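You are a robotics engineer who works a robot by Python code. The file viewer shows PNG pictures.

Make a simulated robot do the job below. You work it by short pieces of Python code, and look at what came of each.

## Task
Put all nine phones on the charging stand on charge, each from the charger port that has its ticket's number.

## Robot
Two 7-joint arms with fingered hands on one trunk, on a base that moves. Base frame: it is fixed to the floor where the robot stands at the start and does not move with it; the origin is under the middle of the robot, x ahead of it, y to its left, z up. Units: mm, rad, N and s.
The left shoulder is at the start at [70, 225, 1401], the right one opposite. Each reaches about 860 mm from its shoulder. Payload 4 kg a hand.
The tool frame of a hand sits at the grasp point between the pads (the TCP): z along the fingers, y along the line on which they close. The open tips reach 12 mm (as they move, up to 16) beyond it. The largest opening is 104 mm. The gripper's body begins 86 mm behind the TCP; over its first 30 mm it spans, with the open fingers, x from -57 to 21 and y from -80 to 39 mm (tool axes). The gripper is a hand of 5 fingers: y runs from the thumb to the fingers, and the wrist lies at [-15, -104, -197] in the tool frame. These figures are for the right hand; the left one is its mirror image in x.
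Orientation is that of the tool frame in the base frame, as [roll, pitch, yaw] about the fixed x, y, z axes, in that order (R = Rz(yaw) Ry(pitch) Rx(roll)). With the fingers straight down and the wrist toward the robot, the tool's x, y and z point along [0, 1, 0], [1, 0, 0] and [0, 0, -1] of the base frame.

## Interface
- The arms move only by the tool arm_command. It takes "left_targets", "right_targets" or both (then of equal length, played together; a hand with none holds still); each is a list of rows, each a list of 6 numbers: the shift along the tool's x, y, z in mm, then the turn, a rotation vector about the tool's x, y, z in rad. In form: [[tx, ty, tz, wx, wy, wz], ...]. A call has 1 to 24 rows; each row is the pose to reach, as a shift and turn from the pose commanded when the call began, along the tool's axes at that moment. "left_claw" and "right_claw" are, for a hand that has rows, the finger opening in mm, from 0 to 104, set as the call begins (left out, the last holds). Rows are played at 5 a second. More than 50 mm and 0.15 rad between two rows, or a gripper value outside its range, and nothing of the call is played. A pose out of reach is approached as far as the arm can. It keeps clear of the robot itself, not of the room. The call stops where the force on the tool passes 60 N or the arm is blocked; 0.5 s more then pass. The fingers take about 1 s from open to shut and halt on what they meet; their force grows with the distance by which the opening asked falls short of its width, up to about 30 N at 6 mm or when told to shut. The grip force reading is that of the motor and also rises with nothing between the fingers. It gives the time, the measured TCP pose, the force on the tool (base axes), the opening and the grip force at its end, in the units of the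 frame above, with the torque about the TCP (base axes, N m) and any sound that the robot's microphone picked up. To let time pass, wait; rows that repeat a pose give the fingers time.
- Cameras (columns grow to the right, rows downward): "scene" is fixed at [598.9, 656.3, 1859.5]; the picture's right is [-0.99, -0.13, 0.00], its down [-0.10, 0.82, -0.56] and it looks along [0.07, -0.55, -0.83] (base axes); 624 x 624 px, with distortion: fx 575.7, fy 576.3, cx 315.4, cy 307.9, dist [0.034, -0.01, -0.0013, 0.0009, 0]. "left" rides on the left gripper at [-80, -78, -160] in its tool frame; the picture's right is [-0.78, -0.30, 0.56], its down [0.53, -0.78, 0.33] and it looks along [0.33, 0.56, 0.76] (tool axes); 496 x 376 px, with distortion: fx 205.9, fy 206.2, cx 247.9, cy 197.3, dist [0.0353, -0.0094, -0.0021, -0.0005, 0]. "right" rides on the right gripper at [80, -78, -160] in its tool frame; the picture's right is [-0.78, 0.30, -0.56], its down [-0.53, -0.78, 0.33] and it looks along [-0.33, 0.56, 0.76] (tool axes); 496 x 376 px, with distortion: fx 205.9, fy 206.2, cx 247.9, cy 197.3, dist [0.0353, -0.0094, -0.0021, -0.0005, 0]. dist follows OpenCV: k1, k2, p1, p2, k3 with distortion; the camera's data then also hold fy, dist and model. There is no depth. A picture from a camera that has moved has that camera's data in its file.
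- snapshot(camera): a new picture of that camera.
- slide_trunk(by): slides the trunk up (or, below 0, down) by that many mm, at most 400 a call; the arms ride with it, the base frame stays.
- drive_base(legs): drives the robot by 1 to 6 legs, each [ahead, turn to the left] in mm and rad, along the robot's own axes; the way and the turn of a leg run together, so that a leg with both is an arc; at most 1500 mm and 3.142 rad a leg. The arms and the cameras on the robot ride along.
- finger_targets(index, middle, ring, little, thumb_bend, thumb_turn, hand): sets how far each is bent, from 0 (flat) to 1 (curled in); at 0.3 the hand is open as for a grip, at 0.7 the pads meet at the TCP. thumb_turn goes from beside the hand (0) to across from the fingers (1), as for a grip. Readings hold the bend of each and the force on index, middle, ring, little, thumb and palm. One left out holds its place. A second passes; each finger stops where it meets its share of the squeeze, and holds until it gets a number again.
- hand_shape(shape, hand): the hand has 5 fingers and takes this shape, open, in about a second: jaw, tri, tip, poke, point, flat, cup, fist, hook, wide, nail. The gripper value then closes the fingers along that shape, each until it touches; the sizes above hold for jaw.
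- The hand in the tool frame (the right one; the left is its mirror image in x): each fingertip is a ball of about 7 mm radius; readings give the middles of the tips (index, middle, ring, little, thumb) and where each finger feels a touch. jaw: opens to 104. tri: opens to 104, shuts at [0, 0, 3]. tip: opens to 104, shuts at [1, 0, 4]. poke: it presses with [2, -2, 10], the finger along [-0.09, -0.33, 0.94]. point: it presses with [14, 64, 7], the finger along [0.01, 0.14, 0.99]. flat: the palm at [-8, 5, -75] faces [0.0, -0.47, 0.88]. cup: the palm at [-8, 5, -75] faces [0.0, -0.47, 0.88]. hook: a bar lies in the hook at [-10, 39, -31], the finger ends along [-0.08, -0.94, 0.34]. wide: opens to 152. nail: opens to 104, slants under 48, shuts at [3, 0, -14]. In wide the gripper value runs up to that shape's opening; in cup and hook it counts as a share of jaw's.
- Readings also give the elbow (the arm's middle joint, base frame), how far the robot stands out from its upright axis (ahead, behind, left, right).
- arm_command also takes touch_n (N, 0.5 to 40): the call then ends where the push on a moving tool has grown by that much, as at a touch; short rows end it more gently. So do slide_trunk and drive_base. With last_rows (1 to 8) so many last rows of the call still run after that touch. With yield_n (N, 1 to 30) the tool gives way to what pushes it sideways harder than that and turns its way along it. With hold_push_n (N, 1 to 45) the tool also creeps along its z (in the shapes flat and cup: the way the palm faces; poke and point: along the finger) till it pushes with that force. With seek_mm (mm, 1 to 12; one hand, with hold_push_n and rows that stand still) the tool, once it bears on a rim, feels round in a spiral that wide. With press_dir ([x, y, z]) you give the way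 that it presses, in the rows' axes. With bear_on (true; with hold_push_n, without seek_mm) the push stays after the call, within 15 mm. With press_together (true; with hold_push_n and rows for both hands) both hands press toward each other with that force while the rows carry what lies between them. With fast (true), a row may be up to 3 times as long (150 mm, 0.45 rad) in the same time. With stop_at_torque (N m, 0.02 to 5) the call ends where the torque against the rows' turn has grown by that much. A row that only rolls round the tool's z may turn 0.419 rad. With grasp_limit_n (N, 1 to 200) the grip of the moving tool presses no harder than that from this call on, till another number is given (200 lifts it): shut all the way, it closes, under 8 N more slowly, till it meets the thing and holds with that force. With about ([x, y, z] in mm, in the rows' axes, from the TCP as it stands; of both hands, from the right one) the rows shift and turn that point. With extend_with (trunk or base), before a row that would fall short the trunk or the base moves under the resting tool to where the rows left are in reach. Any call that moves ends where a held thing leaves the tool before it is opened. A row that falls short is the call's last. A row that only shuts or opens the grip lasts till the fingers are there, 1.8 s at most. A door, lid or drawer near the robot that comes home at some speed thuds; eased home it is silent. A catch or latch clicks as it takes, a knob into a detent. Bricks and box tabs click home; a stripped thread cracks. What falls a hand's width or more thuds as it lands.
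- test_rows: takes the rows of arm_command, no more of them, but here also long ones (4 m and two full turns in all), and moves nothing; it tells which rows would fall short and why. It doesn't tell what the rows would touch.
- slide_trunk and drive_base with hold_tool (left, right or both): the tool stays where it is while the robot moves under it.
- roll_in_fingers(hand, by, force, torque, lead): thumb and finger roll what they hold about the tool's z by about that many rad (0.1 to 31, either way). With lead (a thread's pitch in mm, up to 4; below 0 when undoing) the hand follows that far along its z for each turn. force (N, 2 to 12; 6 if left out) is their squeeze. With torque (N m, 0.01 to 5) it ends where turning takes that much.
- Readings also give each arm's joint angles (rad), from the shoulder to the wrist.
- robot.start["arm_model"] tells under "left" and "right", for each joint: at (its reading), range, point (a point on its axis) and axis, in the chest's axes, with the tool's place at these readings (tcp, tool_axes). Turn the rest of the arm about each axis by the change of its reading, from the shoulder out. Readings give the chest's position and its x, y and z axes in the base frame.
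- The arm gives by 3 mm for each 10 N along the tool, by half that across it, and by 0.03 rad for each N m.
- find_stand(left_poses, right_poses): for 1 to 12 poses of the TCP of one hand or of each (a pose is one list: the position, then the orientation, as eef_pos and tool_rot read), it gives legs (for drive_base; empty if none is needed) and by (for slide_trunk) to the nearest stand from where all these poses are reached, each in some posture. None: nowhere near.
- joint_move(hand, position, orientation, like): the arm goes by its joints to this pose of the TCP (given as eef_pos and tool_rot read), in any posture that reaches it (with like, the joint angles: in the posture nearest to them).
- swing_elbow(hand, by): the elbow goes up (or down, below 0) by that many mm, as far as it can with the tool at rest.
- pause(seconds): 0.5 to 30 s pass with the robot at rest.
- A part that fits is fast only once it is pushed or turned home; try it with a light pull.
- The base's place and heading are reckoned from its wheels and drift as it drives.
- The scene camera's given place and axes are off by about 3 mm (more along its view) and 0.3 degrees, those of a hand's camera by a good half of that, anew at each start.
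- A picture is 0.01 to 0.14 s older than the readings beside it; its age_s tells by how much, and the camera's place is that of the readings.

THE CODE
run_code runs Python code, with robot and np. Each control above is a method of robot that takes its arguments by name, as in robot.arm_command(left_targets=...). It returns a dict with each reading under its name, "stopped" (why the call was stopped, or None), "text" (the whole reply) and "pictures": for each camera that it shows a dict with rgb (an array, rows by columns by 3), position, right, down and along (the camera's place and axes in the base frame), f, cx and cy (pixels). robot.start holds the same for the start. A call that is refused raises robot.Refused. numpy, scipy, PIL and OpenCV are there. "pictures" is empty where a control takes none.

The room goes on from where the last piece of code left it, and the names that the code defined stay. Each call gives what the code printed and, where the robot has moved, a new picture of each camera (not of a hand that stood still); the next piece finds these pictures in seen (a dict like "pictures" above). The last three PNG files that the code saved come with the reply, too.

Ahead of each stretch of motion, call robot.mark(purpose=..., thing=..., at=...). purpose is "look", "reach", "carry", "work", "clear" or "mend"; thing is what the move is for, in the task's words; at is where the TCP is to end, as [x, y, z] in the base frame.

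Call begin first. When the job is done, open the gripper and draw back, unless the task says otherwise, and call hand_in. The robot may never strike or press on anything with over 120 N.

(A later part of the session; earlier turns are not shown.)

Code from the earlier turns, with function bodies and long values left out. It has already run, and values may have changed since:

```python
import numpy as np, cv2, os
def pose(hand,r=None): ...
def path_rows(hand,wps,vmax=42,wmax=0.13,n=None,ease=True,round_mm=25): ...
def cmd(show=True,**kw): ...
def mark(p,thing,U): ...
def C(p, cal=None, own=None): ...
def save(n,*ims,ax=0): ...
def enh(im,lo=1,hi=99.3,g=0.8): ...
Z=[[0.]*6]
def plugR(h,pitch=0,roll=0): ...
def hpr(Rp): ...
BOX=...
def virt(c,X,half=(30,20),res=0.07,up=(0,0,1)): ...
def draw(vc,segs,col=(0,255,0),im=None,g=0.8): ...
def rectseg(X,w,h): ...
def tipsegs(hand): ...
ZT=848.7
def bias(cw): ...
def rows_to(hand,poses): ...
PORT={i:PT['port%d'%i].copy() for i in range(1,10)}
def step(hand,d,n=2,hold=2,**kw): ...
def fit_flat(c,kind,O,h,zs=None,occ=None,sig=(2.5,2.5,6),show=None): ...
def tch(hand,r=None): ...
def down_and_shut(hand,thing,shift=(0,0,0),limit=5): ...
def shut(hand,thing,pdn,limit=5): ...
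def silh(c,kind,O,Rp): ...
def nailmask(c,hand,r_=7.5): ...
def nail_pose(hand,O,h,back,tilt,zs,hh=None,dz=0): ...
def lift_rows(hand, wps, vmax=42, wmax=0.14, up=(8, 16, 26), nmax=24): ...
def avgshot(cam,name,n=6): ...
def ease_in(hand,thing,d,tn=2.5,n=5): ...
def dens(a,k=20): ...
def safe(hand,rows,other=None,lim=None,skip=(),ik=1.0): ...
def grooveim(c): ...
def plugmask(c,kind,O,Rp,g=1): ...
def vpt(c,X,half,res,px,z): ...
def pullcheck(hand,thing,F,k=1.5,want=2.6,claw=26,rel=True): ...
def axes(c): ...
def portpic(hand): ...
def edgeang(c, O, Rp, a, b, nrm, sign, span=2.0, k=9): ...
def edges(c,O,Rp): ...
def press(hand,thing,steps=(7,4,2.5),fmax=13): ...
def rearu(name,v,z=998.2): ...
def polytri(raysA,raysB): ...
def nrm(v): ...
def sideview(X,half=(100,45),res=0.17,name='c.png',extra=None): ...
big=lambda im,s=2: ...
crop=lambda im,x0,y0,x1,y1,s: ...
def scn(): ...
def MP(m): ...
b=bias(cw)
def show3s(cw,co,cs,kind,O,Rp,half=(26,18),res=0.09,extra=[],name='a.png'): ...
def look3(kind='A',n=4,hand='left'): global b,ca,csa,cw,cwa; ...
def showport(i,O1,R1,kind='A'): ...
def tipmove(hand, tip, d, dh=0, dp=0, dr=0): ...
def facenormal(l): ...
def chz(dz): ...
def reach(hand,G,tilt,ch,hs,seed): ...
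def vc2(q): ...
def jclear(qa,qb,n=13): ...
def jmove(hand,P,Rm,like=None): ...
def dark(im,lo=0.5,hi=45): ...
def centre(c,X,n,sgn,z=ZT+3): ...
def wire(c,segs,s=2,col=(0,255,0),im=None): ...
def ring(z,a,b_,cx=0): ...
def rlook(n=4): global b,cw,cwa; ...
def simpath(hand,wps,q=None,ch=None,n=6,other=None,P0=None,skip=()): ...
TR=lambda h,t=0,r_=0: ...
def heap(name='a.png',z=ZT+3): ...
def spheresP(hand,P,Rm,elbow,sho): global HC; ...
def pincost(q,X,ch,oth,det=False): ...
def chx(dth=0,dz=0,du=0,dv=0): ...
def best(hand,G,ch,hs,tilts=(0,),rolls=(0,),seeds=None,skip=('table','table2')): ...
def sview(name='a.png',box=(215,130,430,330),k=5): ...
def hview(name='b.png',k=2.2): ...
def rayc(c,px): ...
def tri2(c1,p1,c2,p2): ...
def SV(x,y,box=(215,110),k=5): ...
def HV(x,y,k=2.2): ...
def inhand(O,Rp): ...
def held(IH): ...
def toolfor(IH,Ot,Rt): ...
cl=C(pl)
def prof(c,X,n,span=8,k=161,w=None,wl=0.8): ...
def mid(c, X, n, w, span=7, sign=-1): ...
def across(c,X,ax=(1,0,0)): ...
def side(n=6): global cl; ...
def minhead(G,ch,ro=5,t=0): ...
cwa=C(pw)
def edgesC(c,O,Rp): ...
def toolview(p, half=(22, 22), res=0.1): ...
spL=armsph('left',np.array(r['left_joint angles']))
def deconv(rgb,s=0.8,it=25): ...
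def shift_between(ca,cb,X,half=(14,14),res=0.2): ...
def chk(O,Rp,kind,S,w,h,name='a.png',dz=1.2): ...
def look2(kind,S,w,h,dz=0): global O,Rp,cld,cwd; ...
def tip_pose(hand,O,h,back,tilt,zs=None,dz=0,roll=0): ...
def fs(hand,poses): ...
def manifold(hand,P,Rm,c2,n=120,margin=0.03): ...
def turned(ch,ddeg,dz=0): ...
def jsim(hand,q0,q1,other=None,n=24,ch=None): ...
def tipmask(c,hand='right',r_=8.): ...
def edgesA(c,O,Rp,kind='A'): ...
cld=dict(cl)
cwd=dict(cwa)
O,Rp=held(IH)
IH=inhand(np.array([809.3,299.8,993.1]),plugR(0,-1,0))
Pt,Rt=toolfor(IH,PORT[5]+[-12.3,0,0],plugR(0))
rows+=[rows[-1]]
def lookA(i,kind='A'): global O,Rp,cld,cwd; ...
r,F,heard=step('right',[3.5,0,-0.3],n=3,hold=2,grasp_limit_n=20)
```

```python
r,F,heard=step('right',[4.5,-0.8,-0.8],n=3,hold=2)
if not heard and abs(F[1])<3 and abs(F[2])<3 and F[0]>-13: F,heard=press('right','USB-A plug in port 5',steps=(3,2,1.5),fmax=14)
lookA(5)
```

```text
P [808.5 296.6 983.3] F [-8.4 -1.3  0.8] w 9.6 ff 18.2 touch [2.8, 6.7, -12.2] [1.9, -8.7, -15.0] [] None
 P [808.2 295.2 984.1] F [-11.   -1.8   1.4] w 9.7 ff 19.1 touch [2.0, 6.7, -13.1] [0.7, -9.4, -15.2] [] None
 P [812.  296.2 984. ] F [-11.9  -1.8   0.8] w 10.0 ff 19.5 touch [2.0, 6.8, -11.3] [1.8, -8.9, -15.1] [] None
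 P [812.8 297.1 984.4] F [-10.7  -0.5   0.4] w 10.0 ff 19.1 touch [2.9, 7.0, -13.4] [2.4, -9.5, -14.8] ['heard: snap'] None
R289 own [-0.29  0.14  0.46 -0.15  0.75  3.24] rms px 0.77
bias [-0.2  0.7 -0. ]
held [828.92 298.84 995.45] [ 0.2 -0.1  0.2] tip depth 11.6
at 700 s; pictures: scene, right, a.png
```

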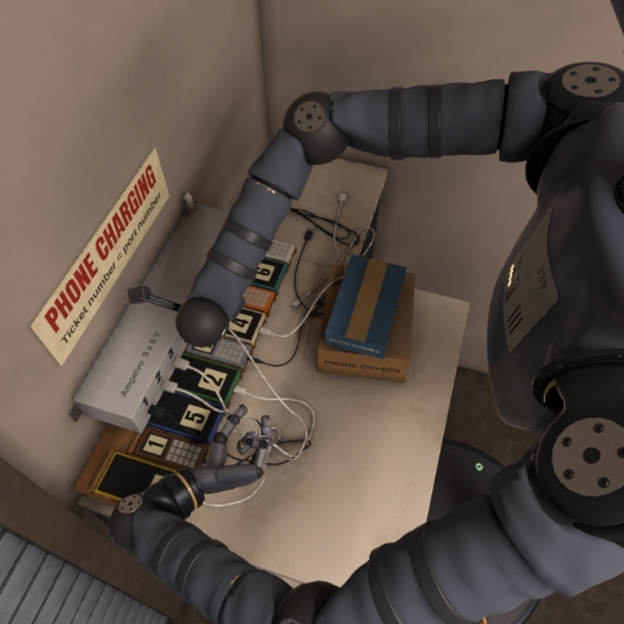

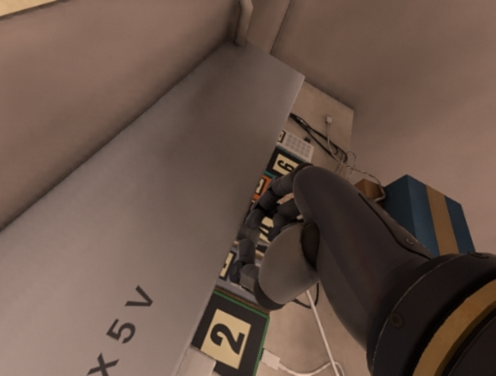

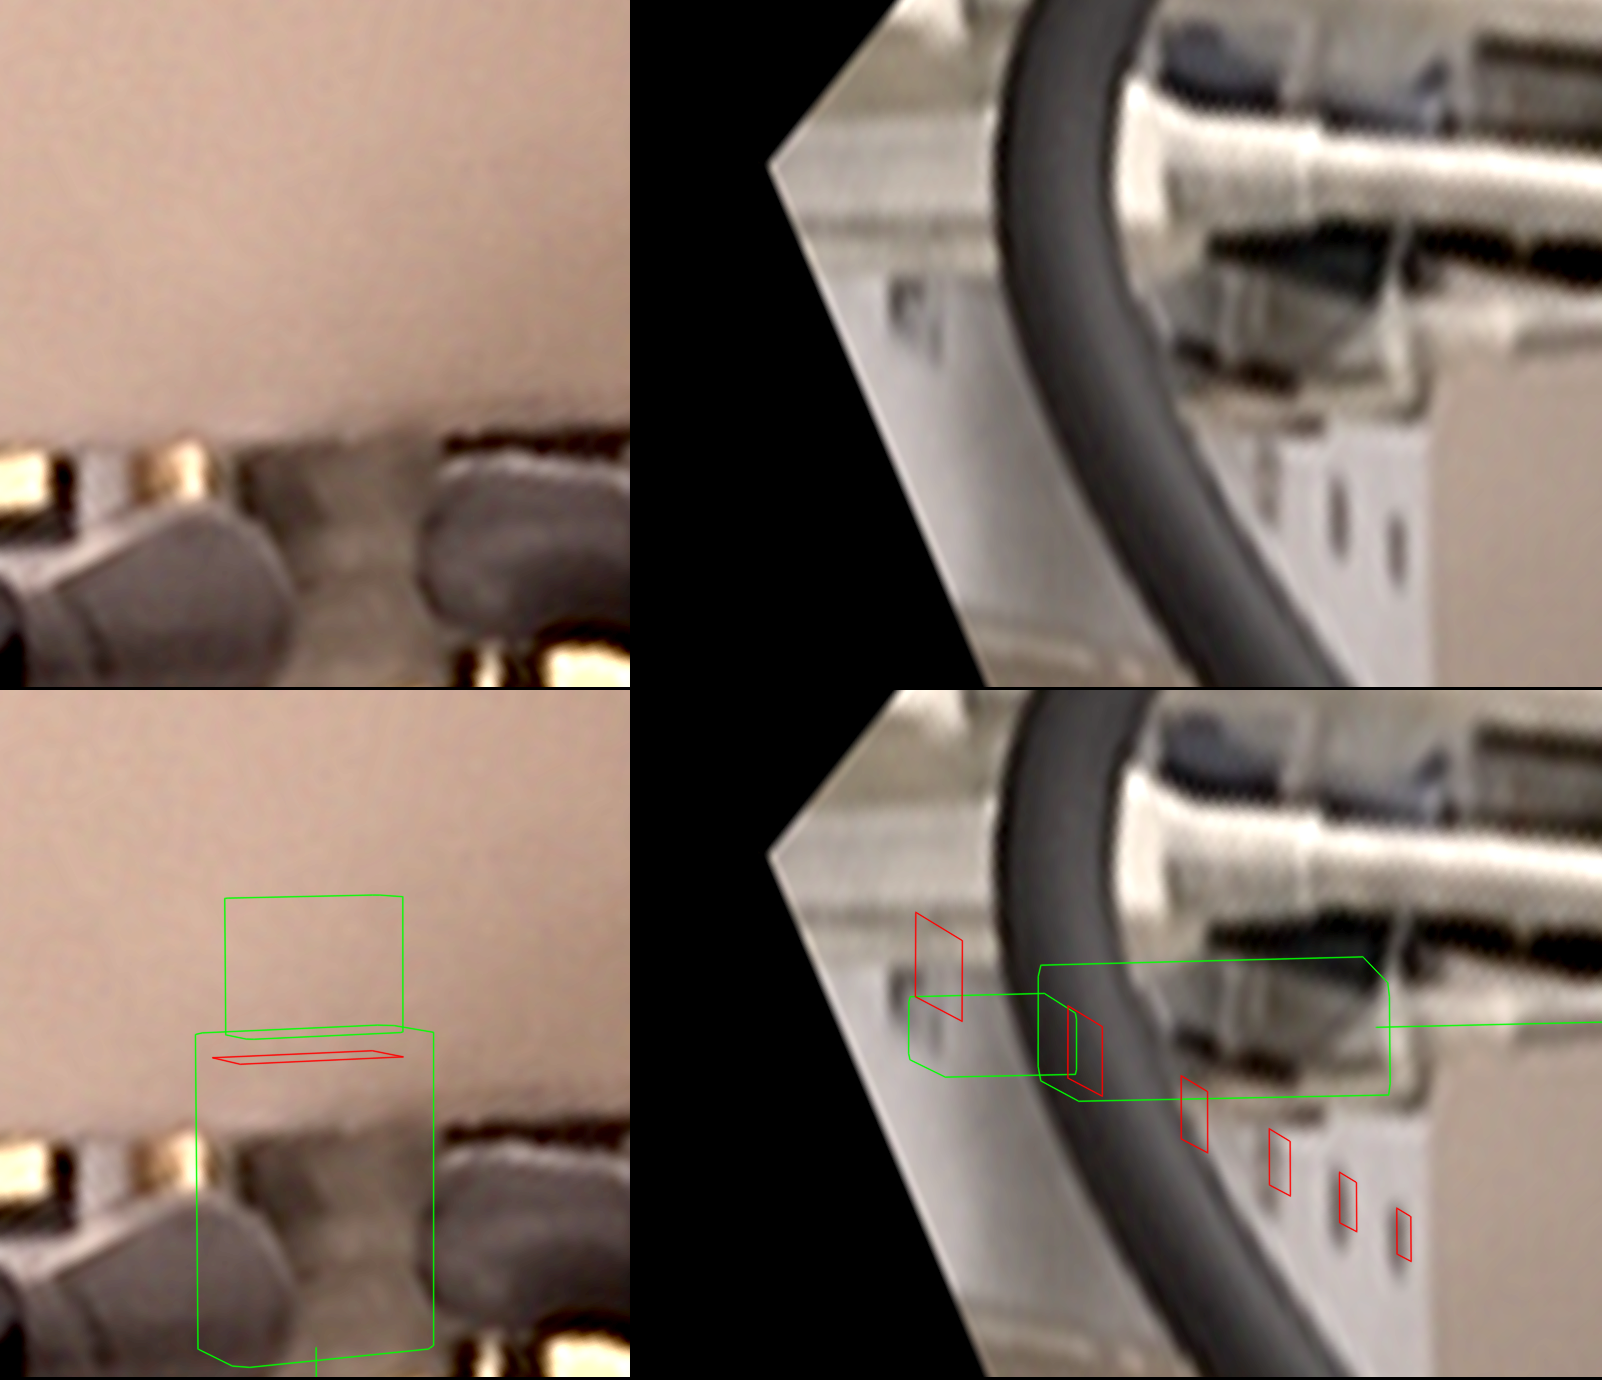

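```python
def pullcheck2(hand,thing,F,k=1.35,want=3.0):
    mark('work','pull-check '+thing,pose(hand)[0]+[-6,0,0])
    d=(abs(min(F[0],0))+want)/k
    r,F2,heard=step(hand,[-d,F[1]/2.0*0.7,0],n=4,hold=2)
    if F2[0]<1.8: r,F2,heard=step(hand,[-(want-F2[0])/1.1,0,0],n=1,hold=2)
    return F2,heard
F2,heard=pullcheck2('right','USB-A plug in port 5',F)
lookA(5)
```

```text
P [810.3 296.8 984.7] F [ 2.5  1.7 -0.8] w 9.9 ff 15.6 touch [2.9, 7.3, -13.2] [3.9, -8.7, -14.7] [] None
R290 own [-1.17  0.66 -0.06 -0.68  0.11  1.97] rms px 0.09
bias [-0.4  0.2  1.3]
held [826.6 299.1 994.4] [ 0.2 -0.1  0.2] tip depth 9.3
at 701 s; pictures: scene, a.png
```

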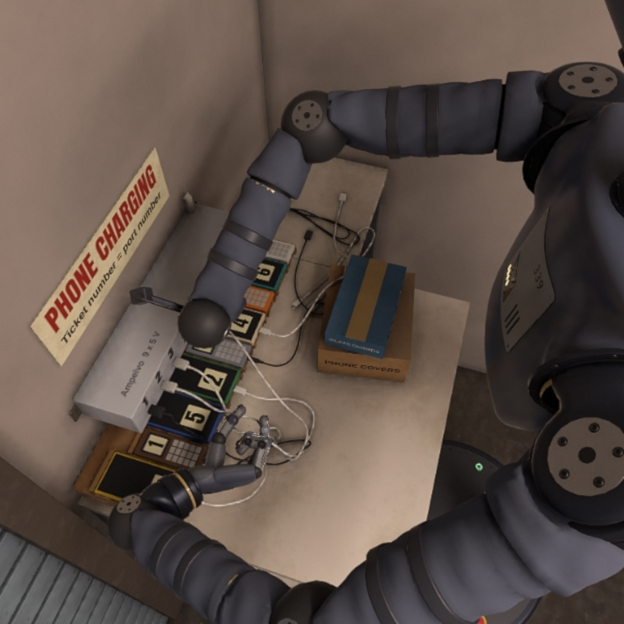

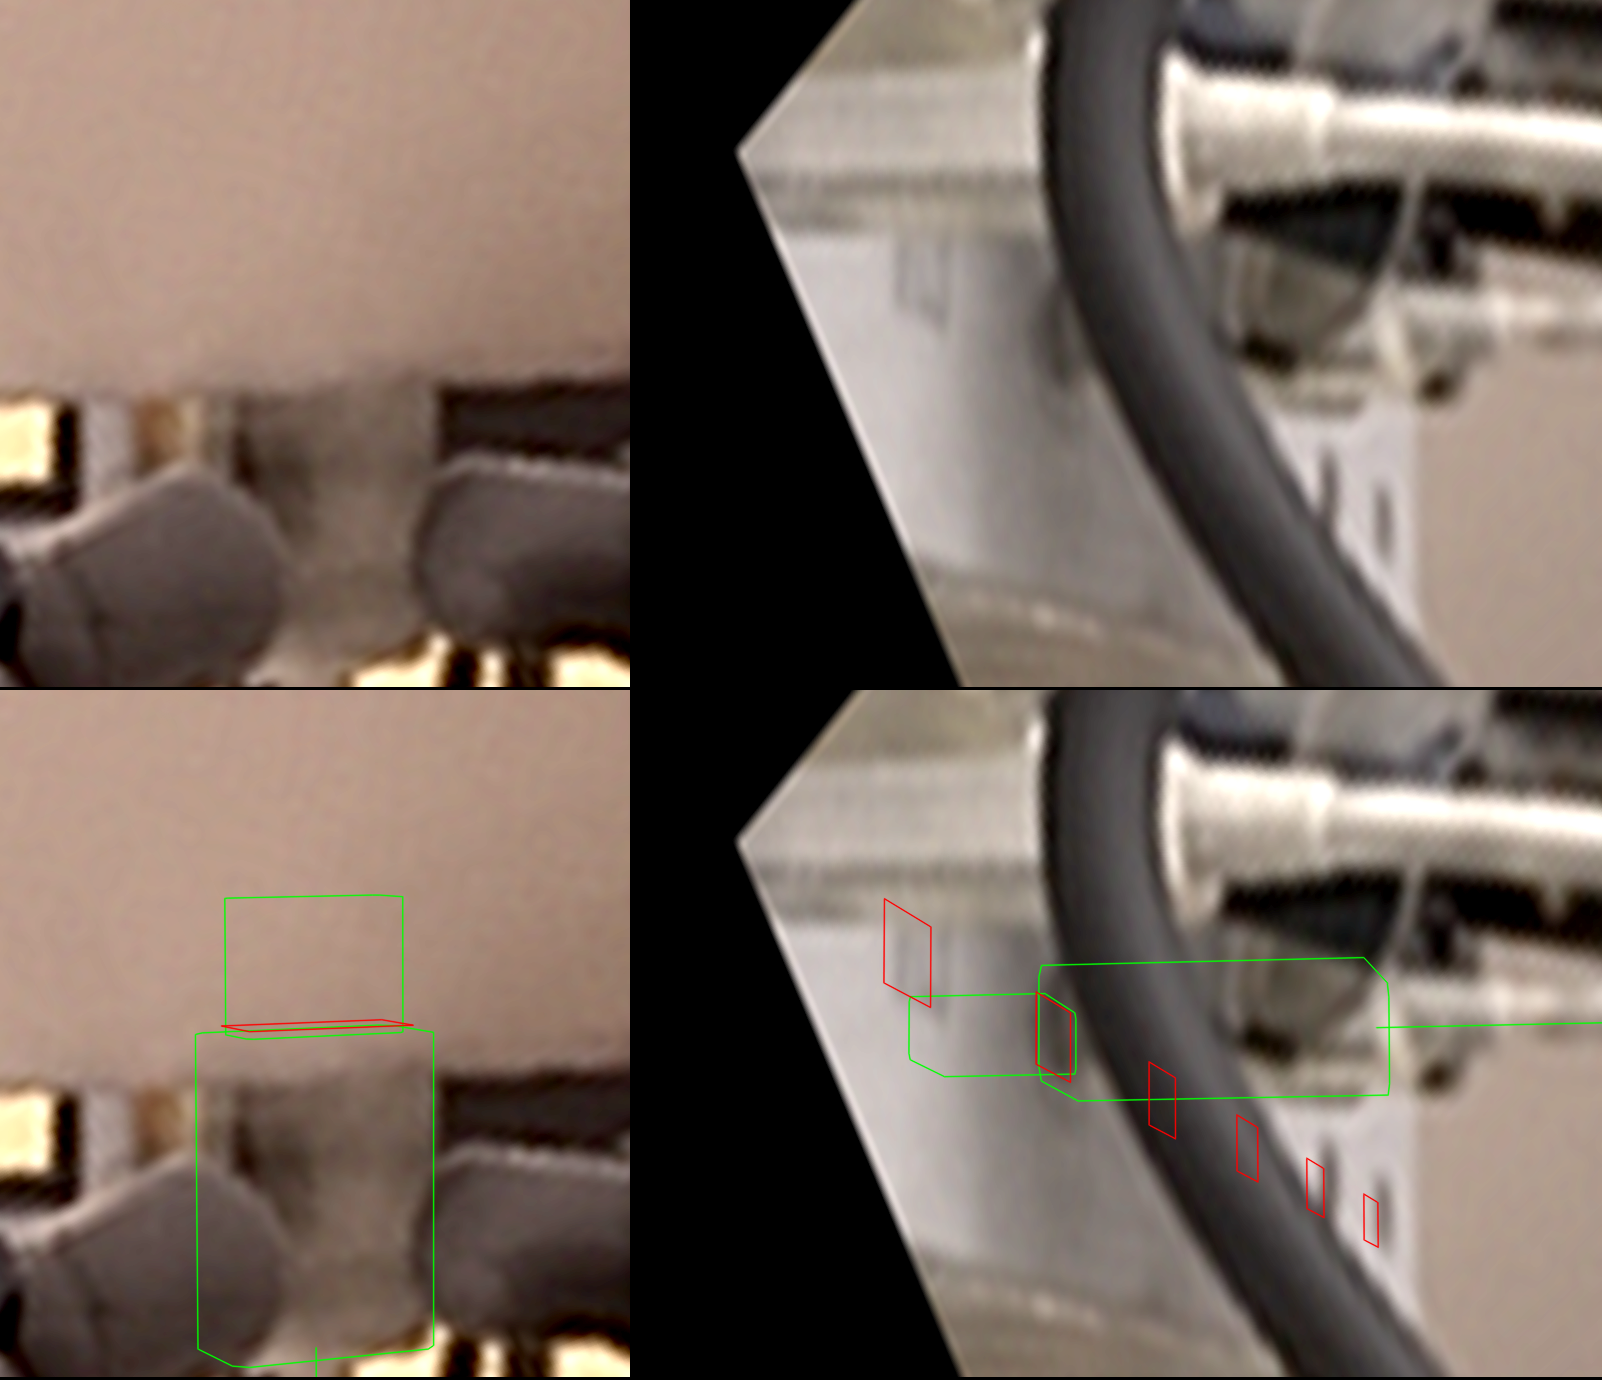

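```python
def letgo(hand,thing,F2,claw=26):
    P,Rm=pose(hand); mark('clear',thing,P+[-8,0,35])
    d=np.array([F2[0]/2.2,F2[1]/2.2,0])
    r=cmd(**{hand+'_targets':rows_to(hand,[(P+d,Rm)]*2+[(P+d+[-1,0,6],Rm),(P+d+[-4,0,18],Rm),(P+d+[-9,0,34],Rm)]),hand+'_claw':float(claw)},show=False)
    print(' let go',pose(hand)[0].round(1),r[hand+'_width'],tch(hand),[l for l in r['text'].split('\n') if 'heard' in l])
letgo('right','USB-A plug in port 5',F2)
BOX['cordsD']=([775,315,970],[45,25,28],0)
Ph,Rh=nail_pose('right',(695,-210,0),-86,16,10,ZT,dz=24)
wps=[((765,230,1035),TR(0,12,3)),((720,40,1010),TR(-30,10,3)),((700,-130,930),TR(-72,10,1)),(Ph,Rh)]
rows=path_rows('right',wps,vmax=45,wmax=0.14); safe('right',rows,spL)
t=robot.test_rows(right_targets=rows); print(t['text'][:300])
if 'every row' in t['text']:
    mark('reach','USB-A plug of phone 4',Ph); r=cmd(right_targets=rows)
    cs=scn(); rlook(); sview('b.png',box=(120,200,400,500),k=3.6)
    O,Rp=fit_flat(cwa,'A',(695,-210),-86,occ=nailmask(cwa,'right',8.5)); show3s(cwa,None,None,'A',O,Rp,half=(30,24),res=0.08,extra=tipsegs('right'))
```

```text
let go [ 801.1  295.7 1018.4] 25.8 None []
right 15 rows; q [ 1.05  0.77 -2.06  0.6  -1.29  1.42 -0.06] {'table2': (23.3, 14), 'charger': (28.4, 0), 'cordsD': (31.2, 0), 'ikerr': (-0.1, 11)}
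every row is in reach
right fingertips at the last pose, as now bent (base frame): [[624.0, -317.0, 882.0], [649.0, -303.0, 913.0], [655.0, -287.0, 919.0], [657.0, -274.0, 923.0], [665.0, -322.0, 883.0]]
t 706.1 stopped None
  right P [ 692.7 -193.   867.6] h/t/r [-86.1   9.9  -0.3] F [0.4 0.2 0.1] w 25.8 g 0.0 tips [2.2, 20.6, -13.7] [2.6, -21.0, -14.9] ff [0.0, 0.1, 0.0, 0.1, 0.0, 0.0] elb [ 568.  -77. 1265.] q [ 1.03  0.77 -2.01  0.59 -1.33  1.44 -0.06]
  >> right joints allow a turn about the tool's z of: [6.283, -2.094]
bias [ 1.5 -0.  -0.2]
 fit [ 693.39 -207.5   852.7   -84.62   -0.01   -0.  ] sd [0.12 0.15 0.02 0.36 0.05 0.05] rms 3.2
at 706 s; pictures: scene, right, b.png, a.png
```

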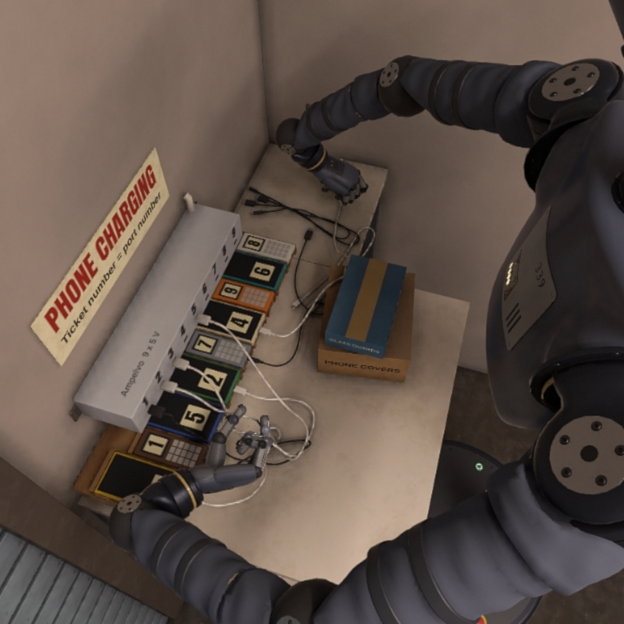

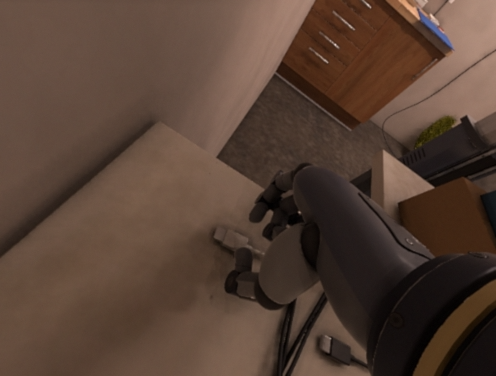

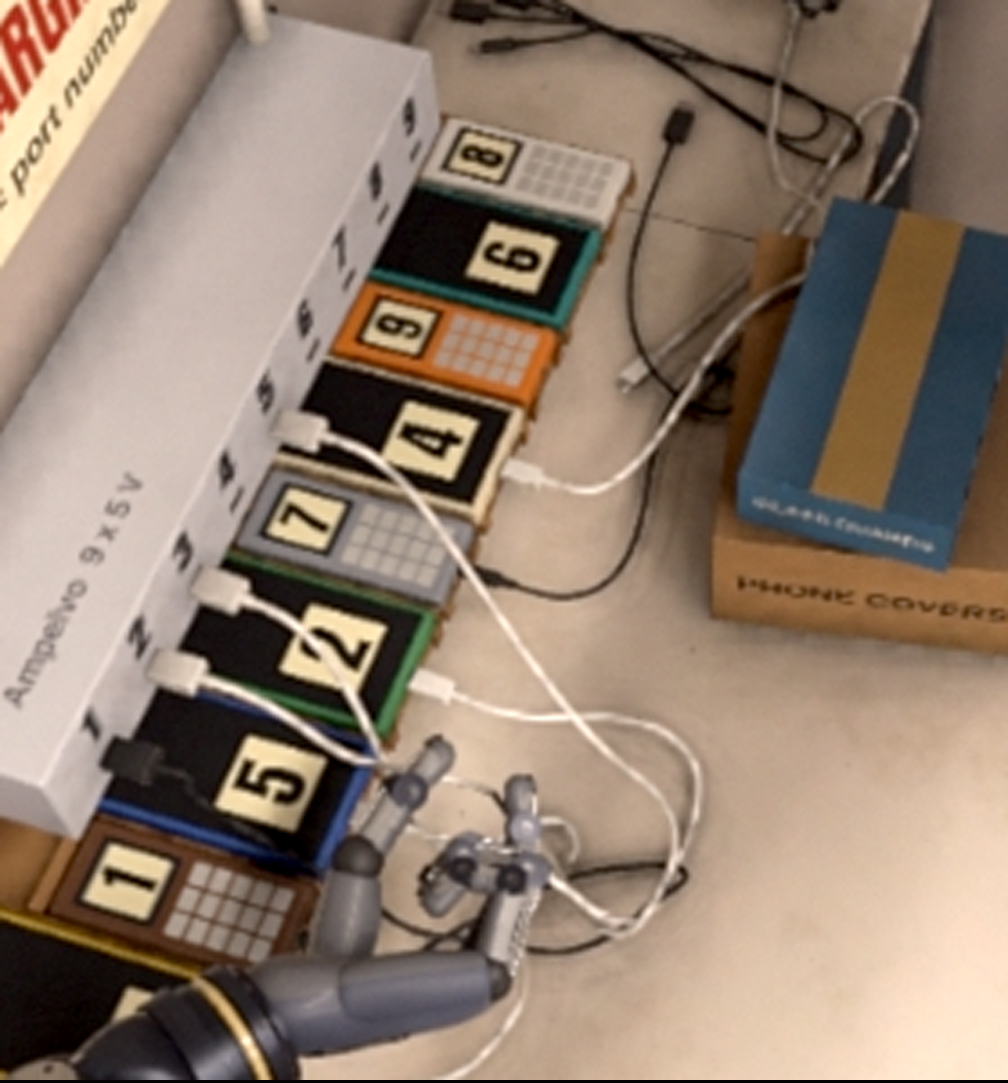

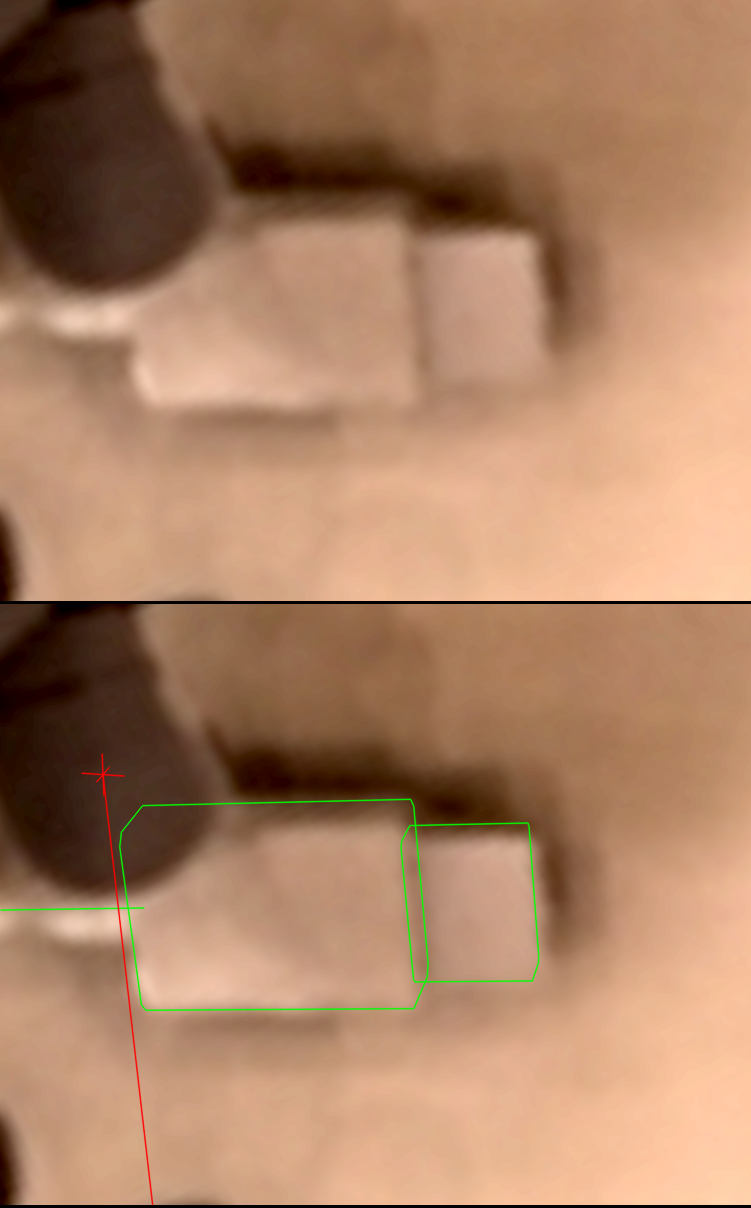

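```python
O=np.array([693.4,-207.7,ZT+4]); h=-85; Rp=plugR(h)
Pg,Rg=nail_pose('right',O+b,h,17,10,ZT,dz=3.5)
rows=path_rows('right',[(Pg,Rg)],n=4); safe('right',rows,spL)
mark('reach','USB-A plug of phone 4',Pg-[0,0,3.5])
r=cmd(right_targets=rows)
pdn=down_and_shut('right','USB-A plug')
rlook(); show3s(cwa,None,None,'A',O,Rp,half=(30,24),res=0.08,extra=tipsegs('right'))
```

```text
right 4 rows; q [ 0.97  0.7  -2.    0.46 -1.31  1.41 -0.11] {'table2': (2.9, 3), 'ikerr': (-0.3, 3)}
t 707.2 stopped None
  right P [ 691.9 -192.   845.3] h/t/r [-84.9  10.    0.3] F [-0.4 -0.1 -0.4] w 25.8 g 0.1 tips [2.2, 20.6, -13.7] [2.6, -21.0, -14.9] ff [0.0, 0.1, 0.0, 0.0, 0.1, 0.0] elb [ 570.  -65. 1241.] q [ 0.97  0.71 -2.    0.48 -1.32  1.4  -0.11]
  >> right joints allow a turn about the tool's z of: [0.175, -2.094]
 down [ 691.  -192.   842.7] Fz [-0.22, 0.06, 0.77] ff [0.9, 0.0, 0.0, 0.1, 2.0, 0.1] touch {0: [0.9, 20.2, -7.4], 4: [-1.8, -22.9, -7.5]} z [np.float64(850.0), np.float64(849.9)]
bias [-0.1 -0.2  0.1]
at 709 s; pictures: scene, right, a.png
```

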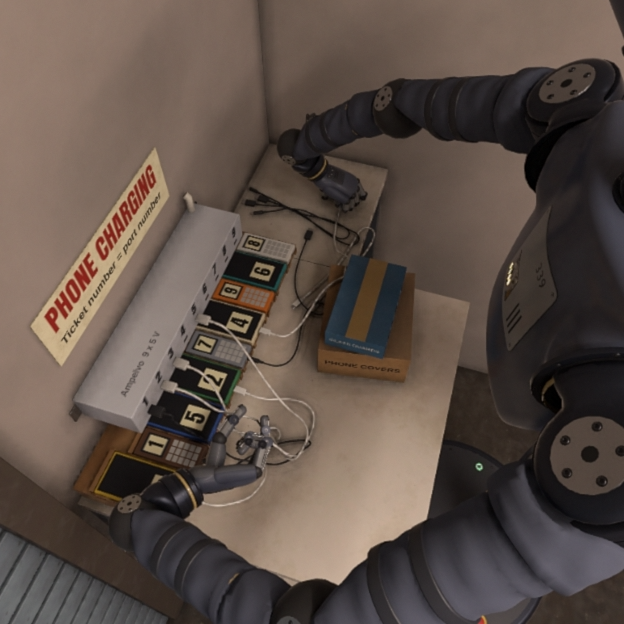

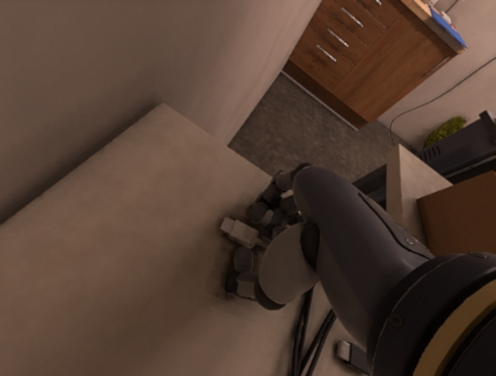

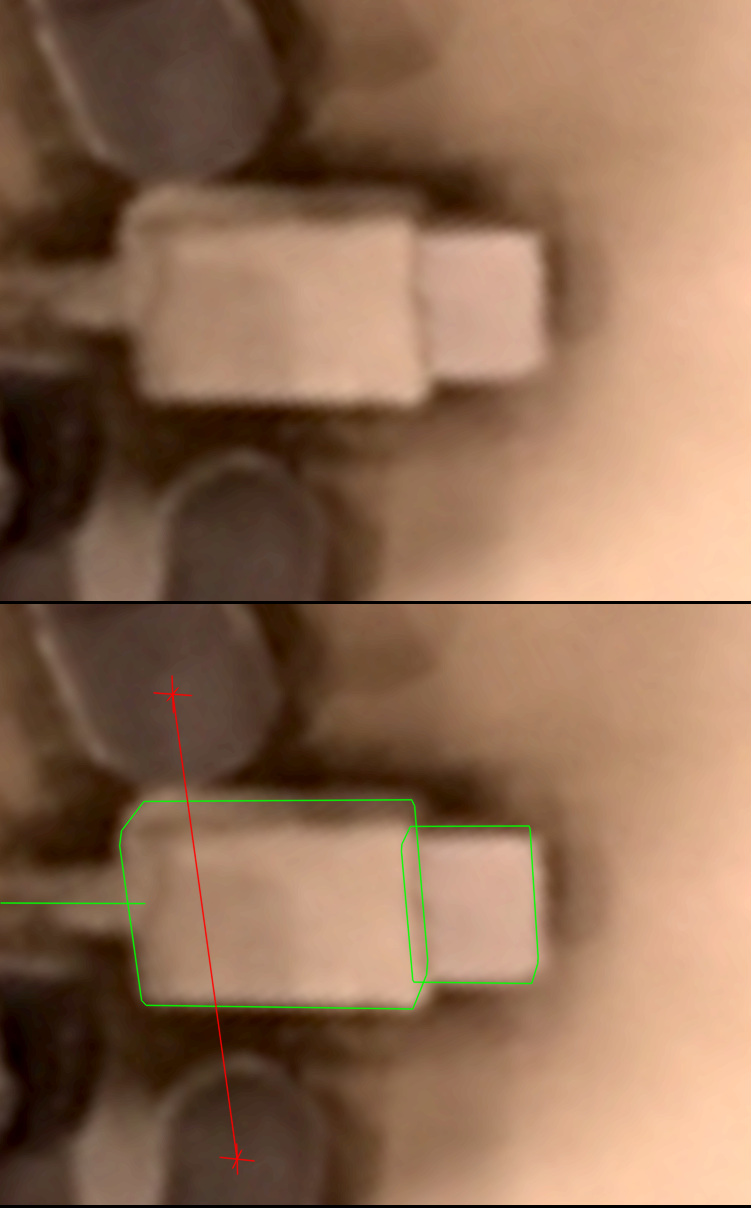

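```python
shut('right','USB-A plug of phone 4',pdn,limit=5)
r=cmd(right_targets=Z*2,right_claw=0.,grasp_limit_n=12,hold_push_n=3,press_dir=pdn); print(tch('right'))
rlook(8); c_18=cwa
O,Rp=fit_flat(cwa,'A',(693.4,-207.9),-85.5,occ=nailmask(cwa,'right',8.5),sig=(2,2,1.2))
show3s(cwa,None,None,'A',O,Rp,half=(30,24),res=0.08,extra=tipsegs('right'))
IH=inhand(O,Rp); print(IH[0],hpr(np.diag([1,-1,-1.])@IH[1]))
```

```text
shut [ 692.1 -191.8  842.8] w 11.8 ff [6.3, 0.1, 0.0, 0.0, 5.2, 0.1] tips [3.9, 12.1, -13.7] [2.5, -14.7, -14.2] touch {0: [2.2, 9.0, -10.5], 4: [3.1, -8.8, -13.3]}
t 710.9 stopped None
  right P [ 691.6 -192.5  841.8] h/t/r [-85.   10.1   0.3] F [ 0.6 -0.6  3.5] w 11.5 g 11.7 tips [3.1, 12.2, -13.5] [2.5, -14.7, -14.2] ff [13.8, 0.0, 0.0, 0.0, 12.7, 0.1] elb [ 571.  -56. 1238.] q [ 0.96  0.68 -1.99  0.42 -1.31  1.41 -0.14]
  >> right joints allow a turn about the tool's z of: [0.175, -2.094]
{0: [0.3, 8.3, -8.2], 4: [0.4, -9.6, -11.0]}
bias [ 0.1 -0.4 -0.3]
 fit [ 693.96 -209.28  852.7   -86.6     0.01    0.03] sd [0.06 0.1  0.02 0.32 0.05 0.05] rms 3.1
[18.92 -1.01 -7.39] [ -1.66 -10.13  -0.55]
at 711 s; pictures: scene, right, a.png
```

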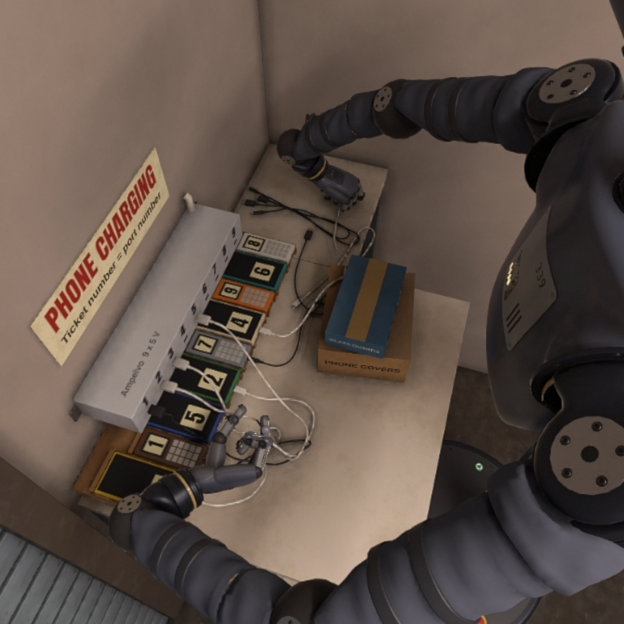

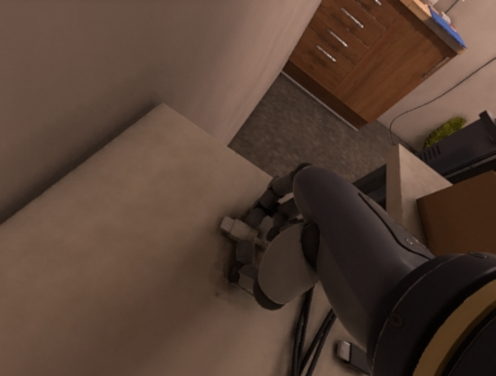

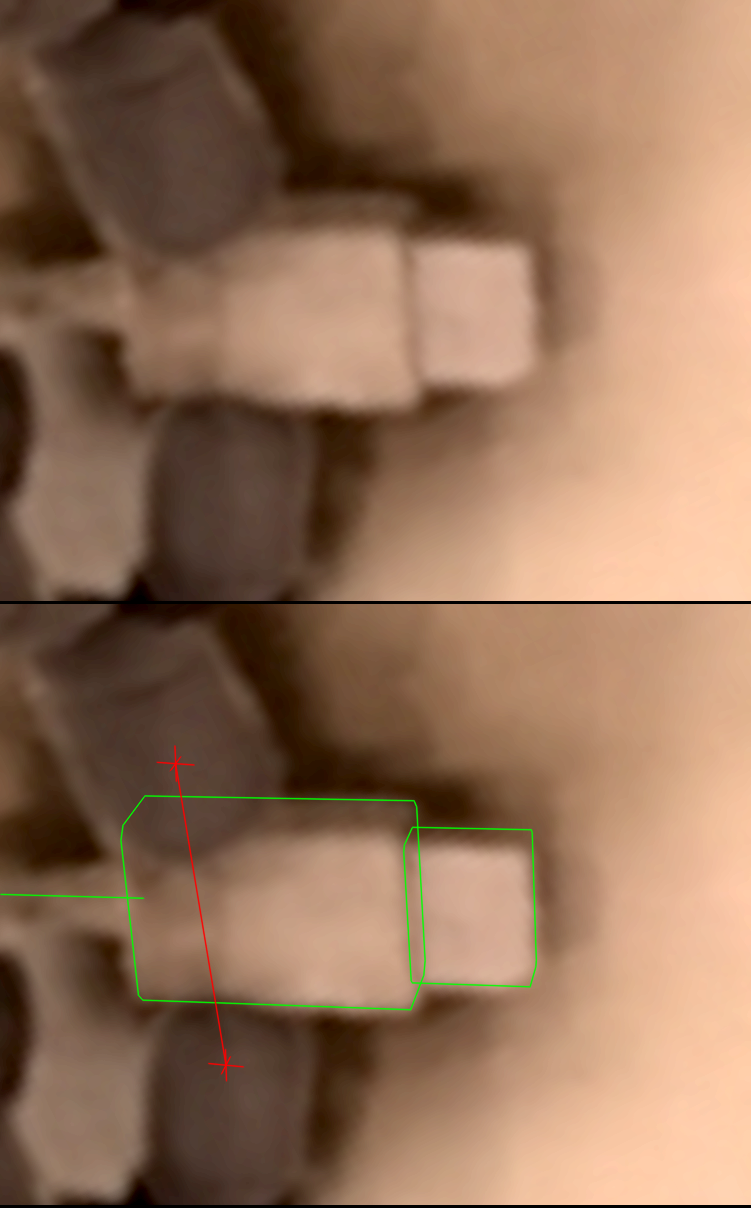

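```python
wps=[((685,-170,950),TR(-75,10,0)),((660,-70,1080),TR(-55,8,4)),((630,90,1170),TR(-35,5,8)),((600,300,1200),TR(-25,5,10))]
rows=lift_rows('right',wps,vmax=42,wmax=0.13)
safe('right',rows,spL)
t=robot.test_rows(right_targets=rows); print(t['text'][:300])
if 'every row' in t['text']:
    mark('carry','USB-A plug of phone 4 to port 4',PORT[4]-[30,0,10]); r=cmd(right_targets=rows); print(tch('right'))
    cs=scn(); rlook(); side(); sview('a.png',box=(150,200,430,500),k=3.6); hview('b.png')
    save('c.png',cv2.resize(enh(cl['rgb'],g=0.7)[::-1,::-1],None,fx=2.2,fy=2.2,interpolation=cv2.INTER_CUBIC))
```

```text
right 20 rows; q [ 1.78  0.29 -1.74  1.99 -1.19  1.81  0.72] {'table2': (5.8, 0), 'ikerr': (-0.2, 0)}
every row is in reach
right fingertips at the last pose, as now bent (base frame): [[639.0, 170.0, 1212.0], [631.0, 185.0, 1257.0], [618.0, 196.0, 1262.0], [608.0, 203.0, 1267.0], [654.0, 191.0, 1218.0]]
t 715.4 stopped None
  right P [ 600.3  300.7 1200. ] h/t/r [-25.    4.7   9.7] F [ 0.4 -0.2 -0.3] w 10.5 g 5.0 tips [3.0, 11.9, -12.6] [3.0, -14.3, -14.7] ff [6.3, 0.0, 0.0, 0.0, 6.2, 0.0] elb [ 650.   77. 1479.] q [ 1.85  0.27 -1.8   1.99 -1.14  1.75  0.69]
  >> right joints allow a turn about the tool's z of: [2.618, -1.571]
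{0: [0.7, 6.7, -11.4], 4: [1.6, -9.5, -12.7]}
R296 own [-0.81  0.48 -0.74  0.21 -1.58 -0.17] rms px 0.16
bias [ 0.6 -0.   0.4]
at 715 s; pictures: scene, right, a.png, b.png, c.png
```

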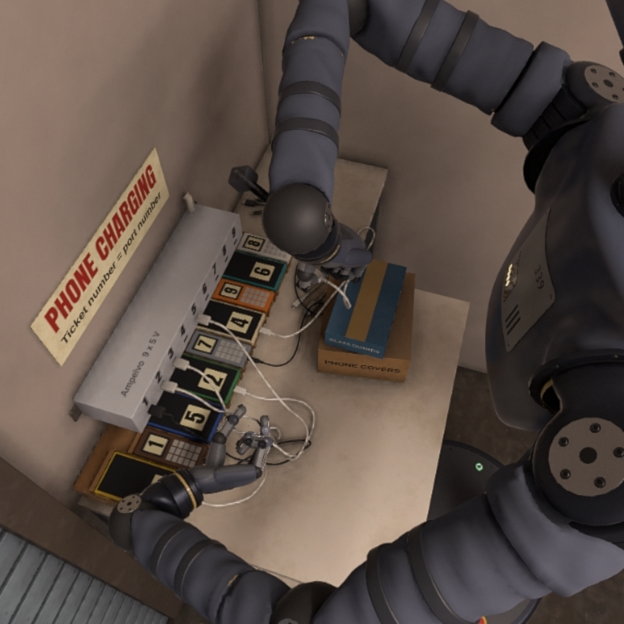

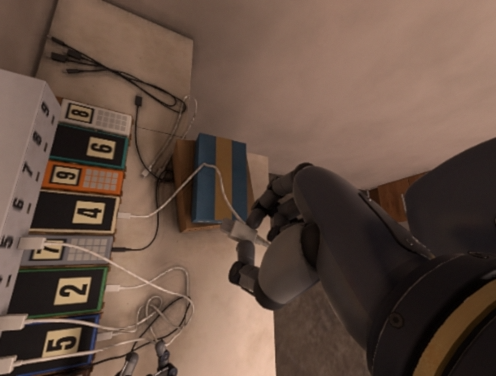

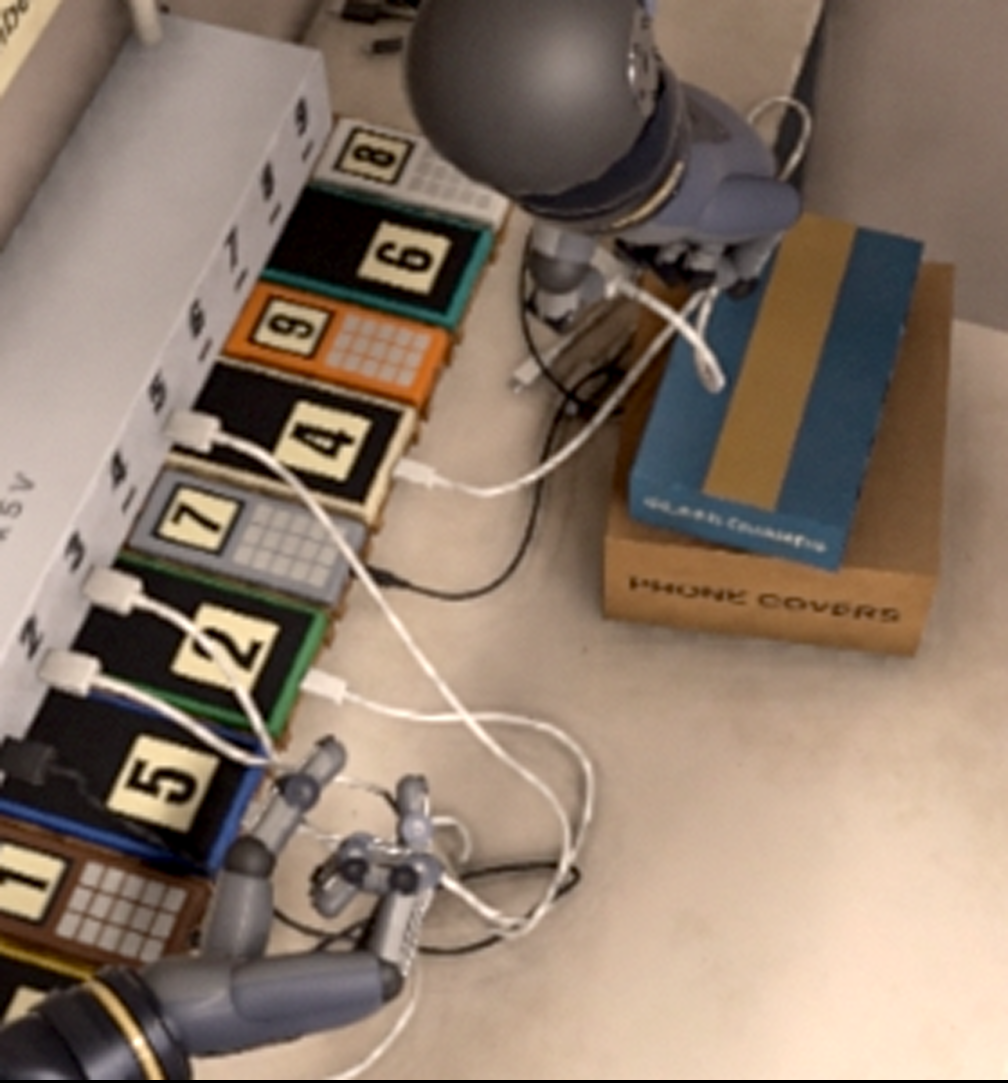

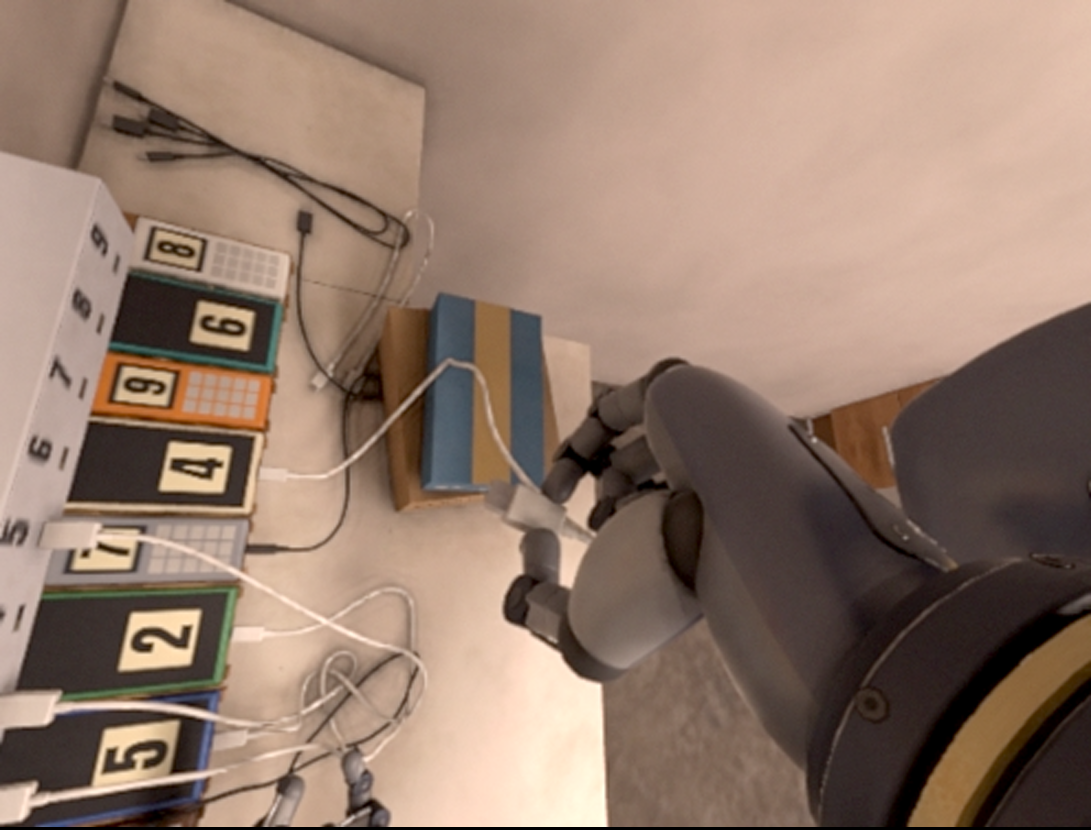

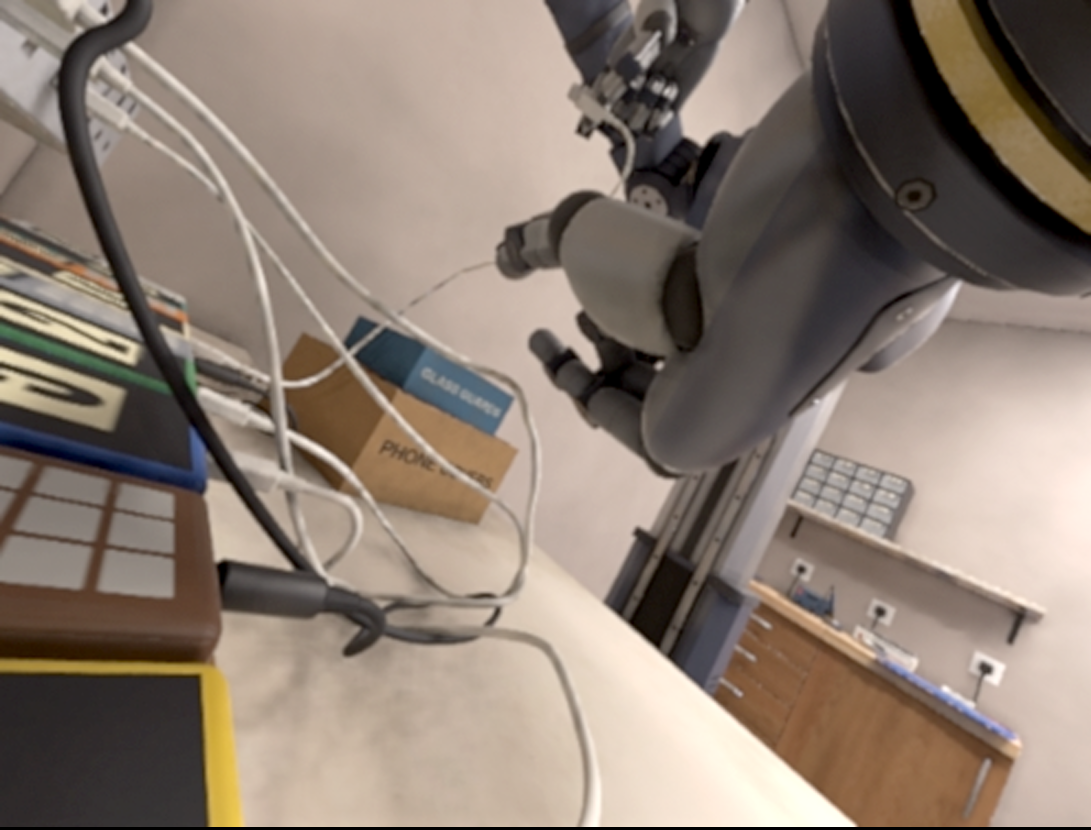

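```python
rlook(8); side(16)
va=virt(toolview(c_18),IH[0]-[3,2,0],(26,18),0.07,up=(0,1,0)); vb=virt(toolview(cwa),IH[0]-[3,2,0],(26,18),0.07,up=(0,1,0))
save('c.png',np.concatenate([draw(va,[]),draw(vb,[])],1))
O,Rp=held(IH); print(O,hpr(Rp))
ps=avgshot('scene','Sa',8); ps['pre']=True; csa=C(ps)
show3s(cwa,cl,csa,'A',O,Rp,half=(32,24),res=0.11)
```

```text
R297 own [-0.83  0.46 -0.73  0.18 -1.58 -0.15] rms px 0.16
bias [ 0.6 -0.   0.4]
[ 616.07  292.54 1208.56] [-25.73  -5.62   9.31]
at 715 s; pictures: c.png, a.png
```

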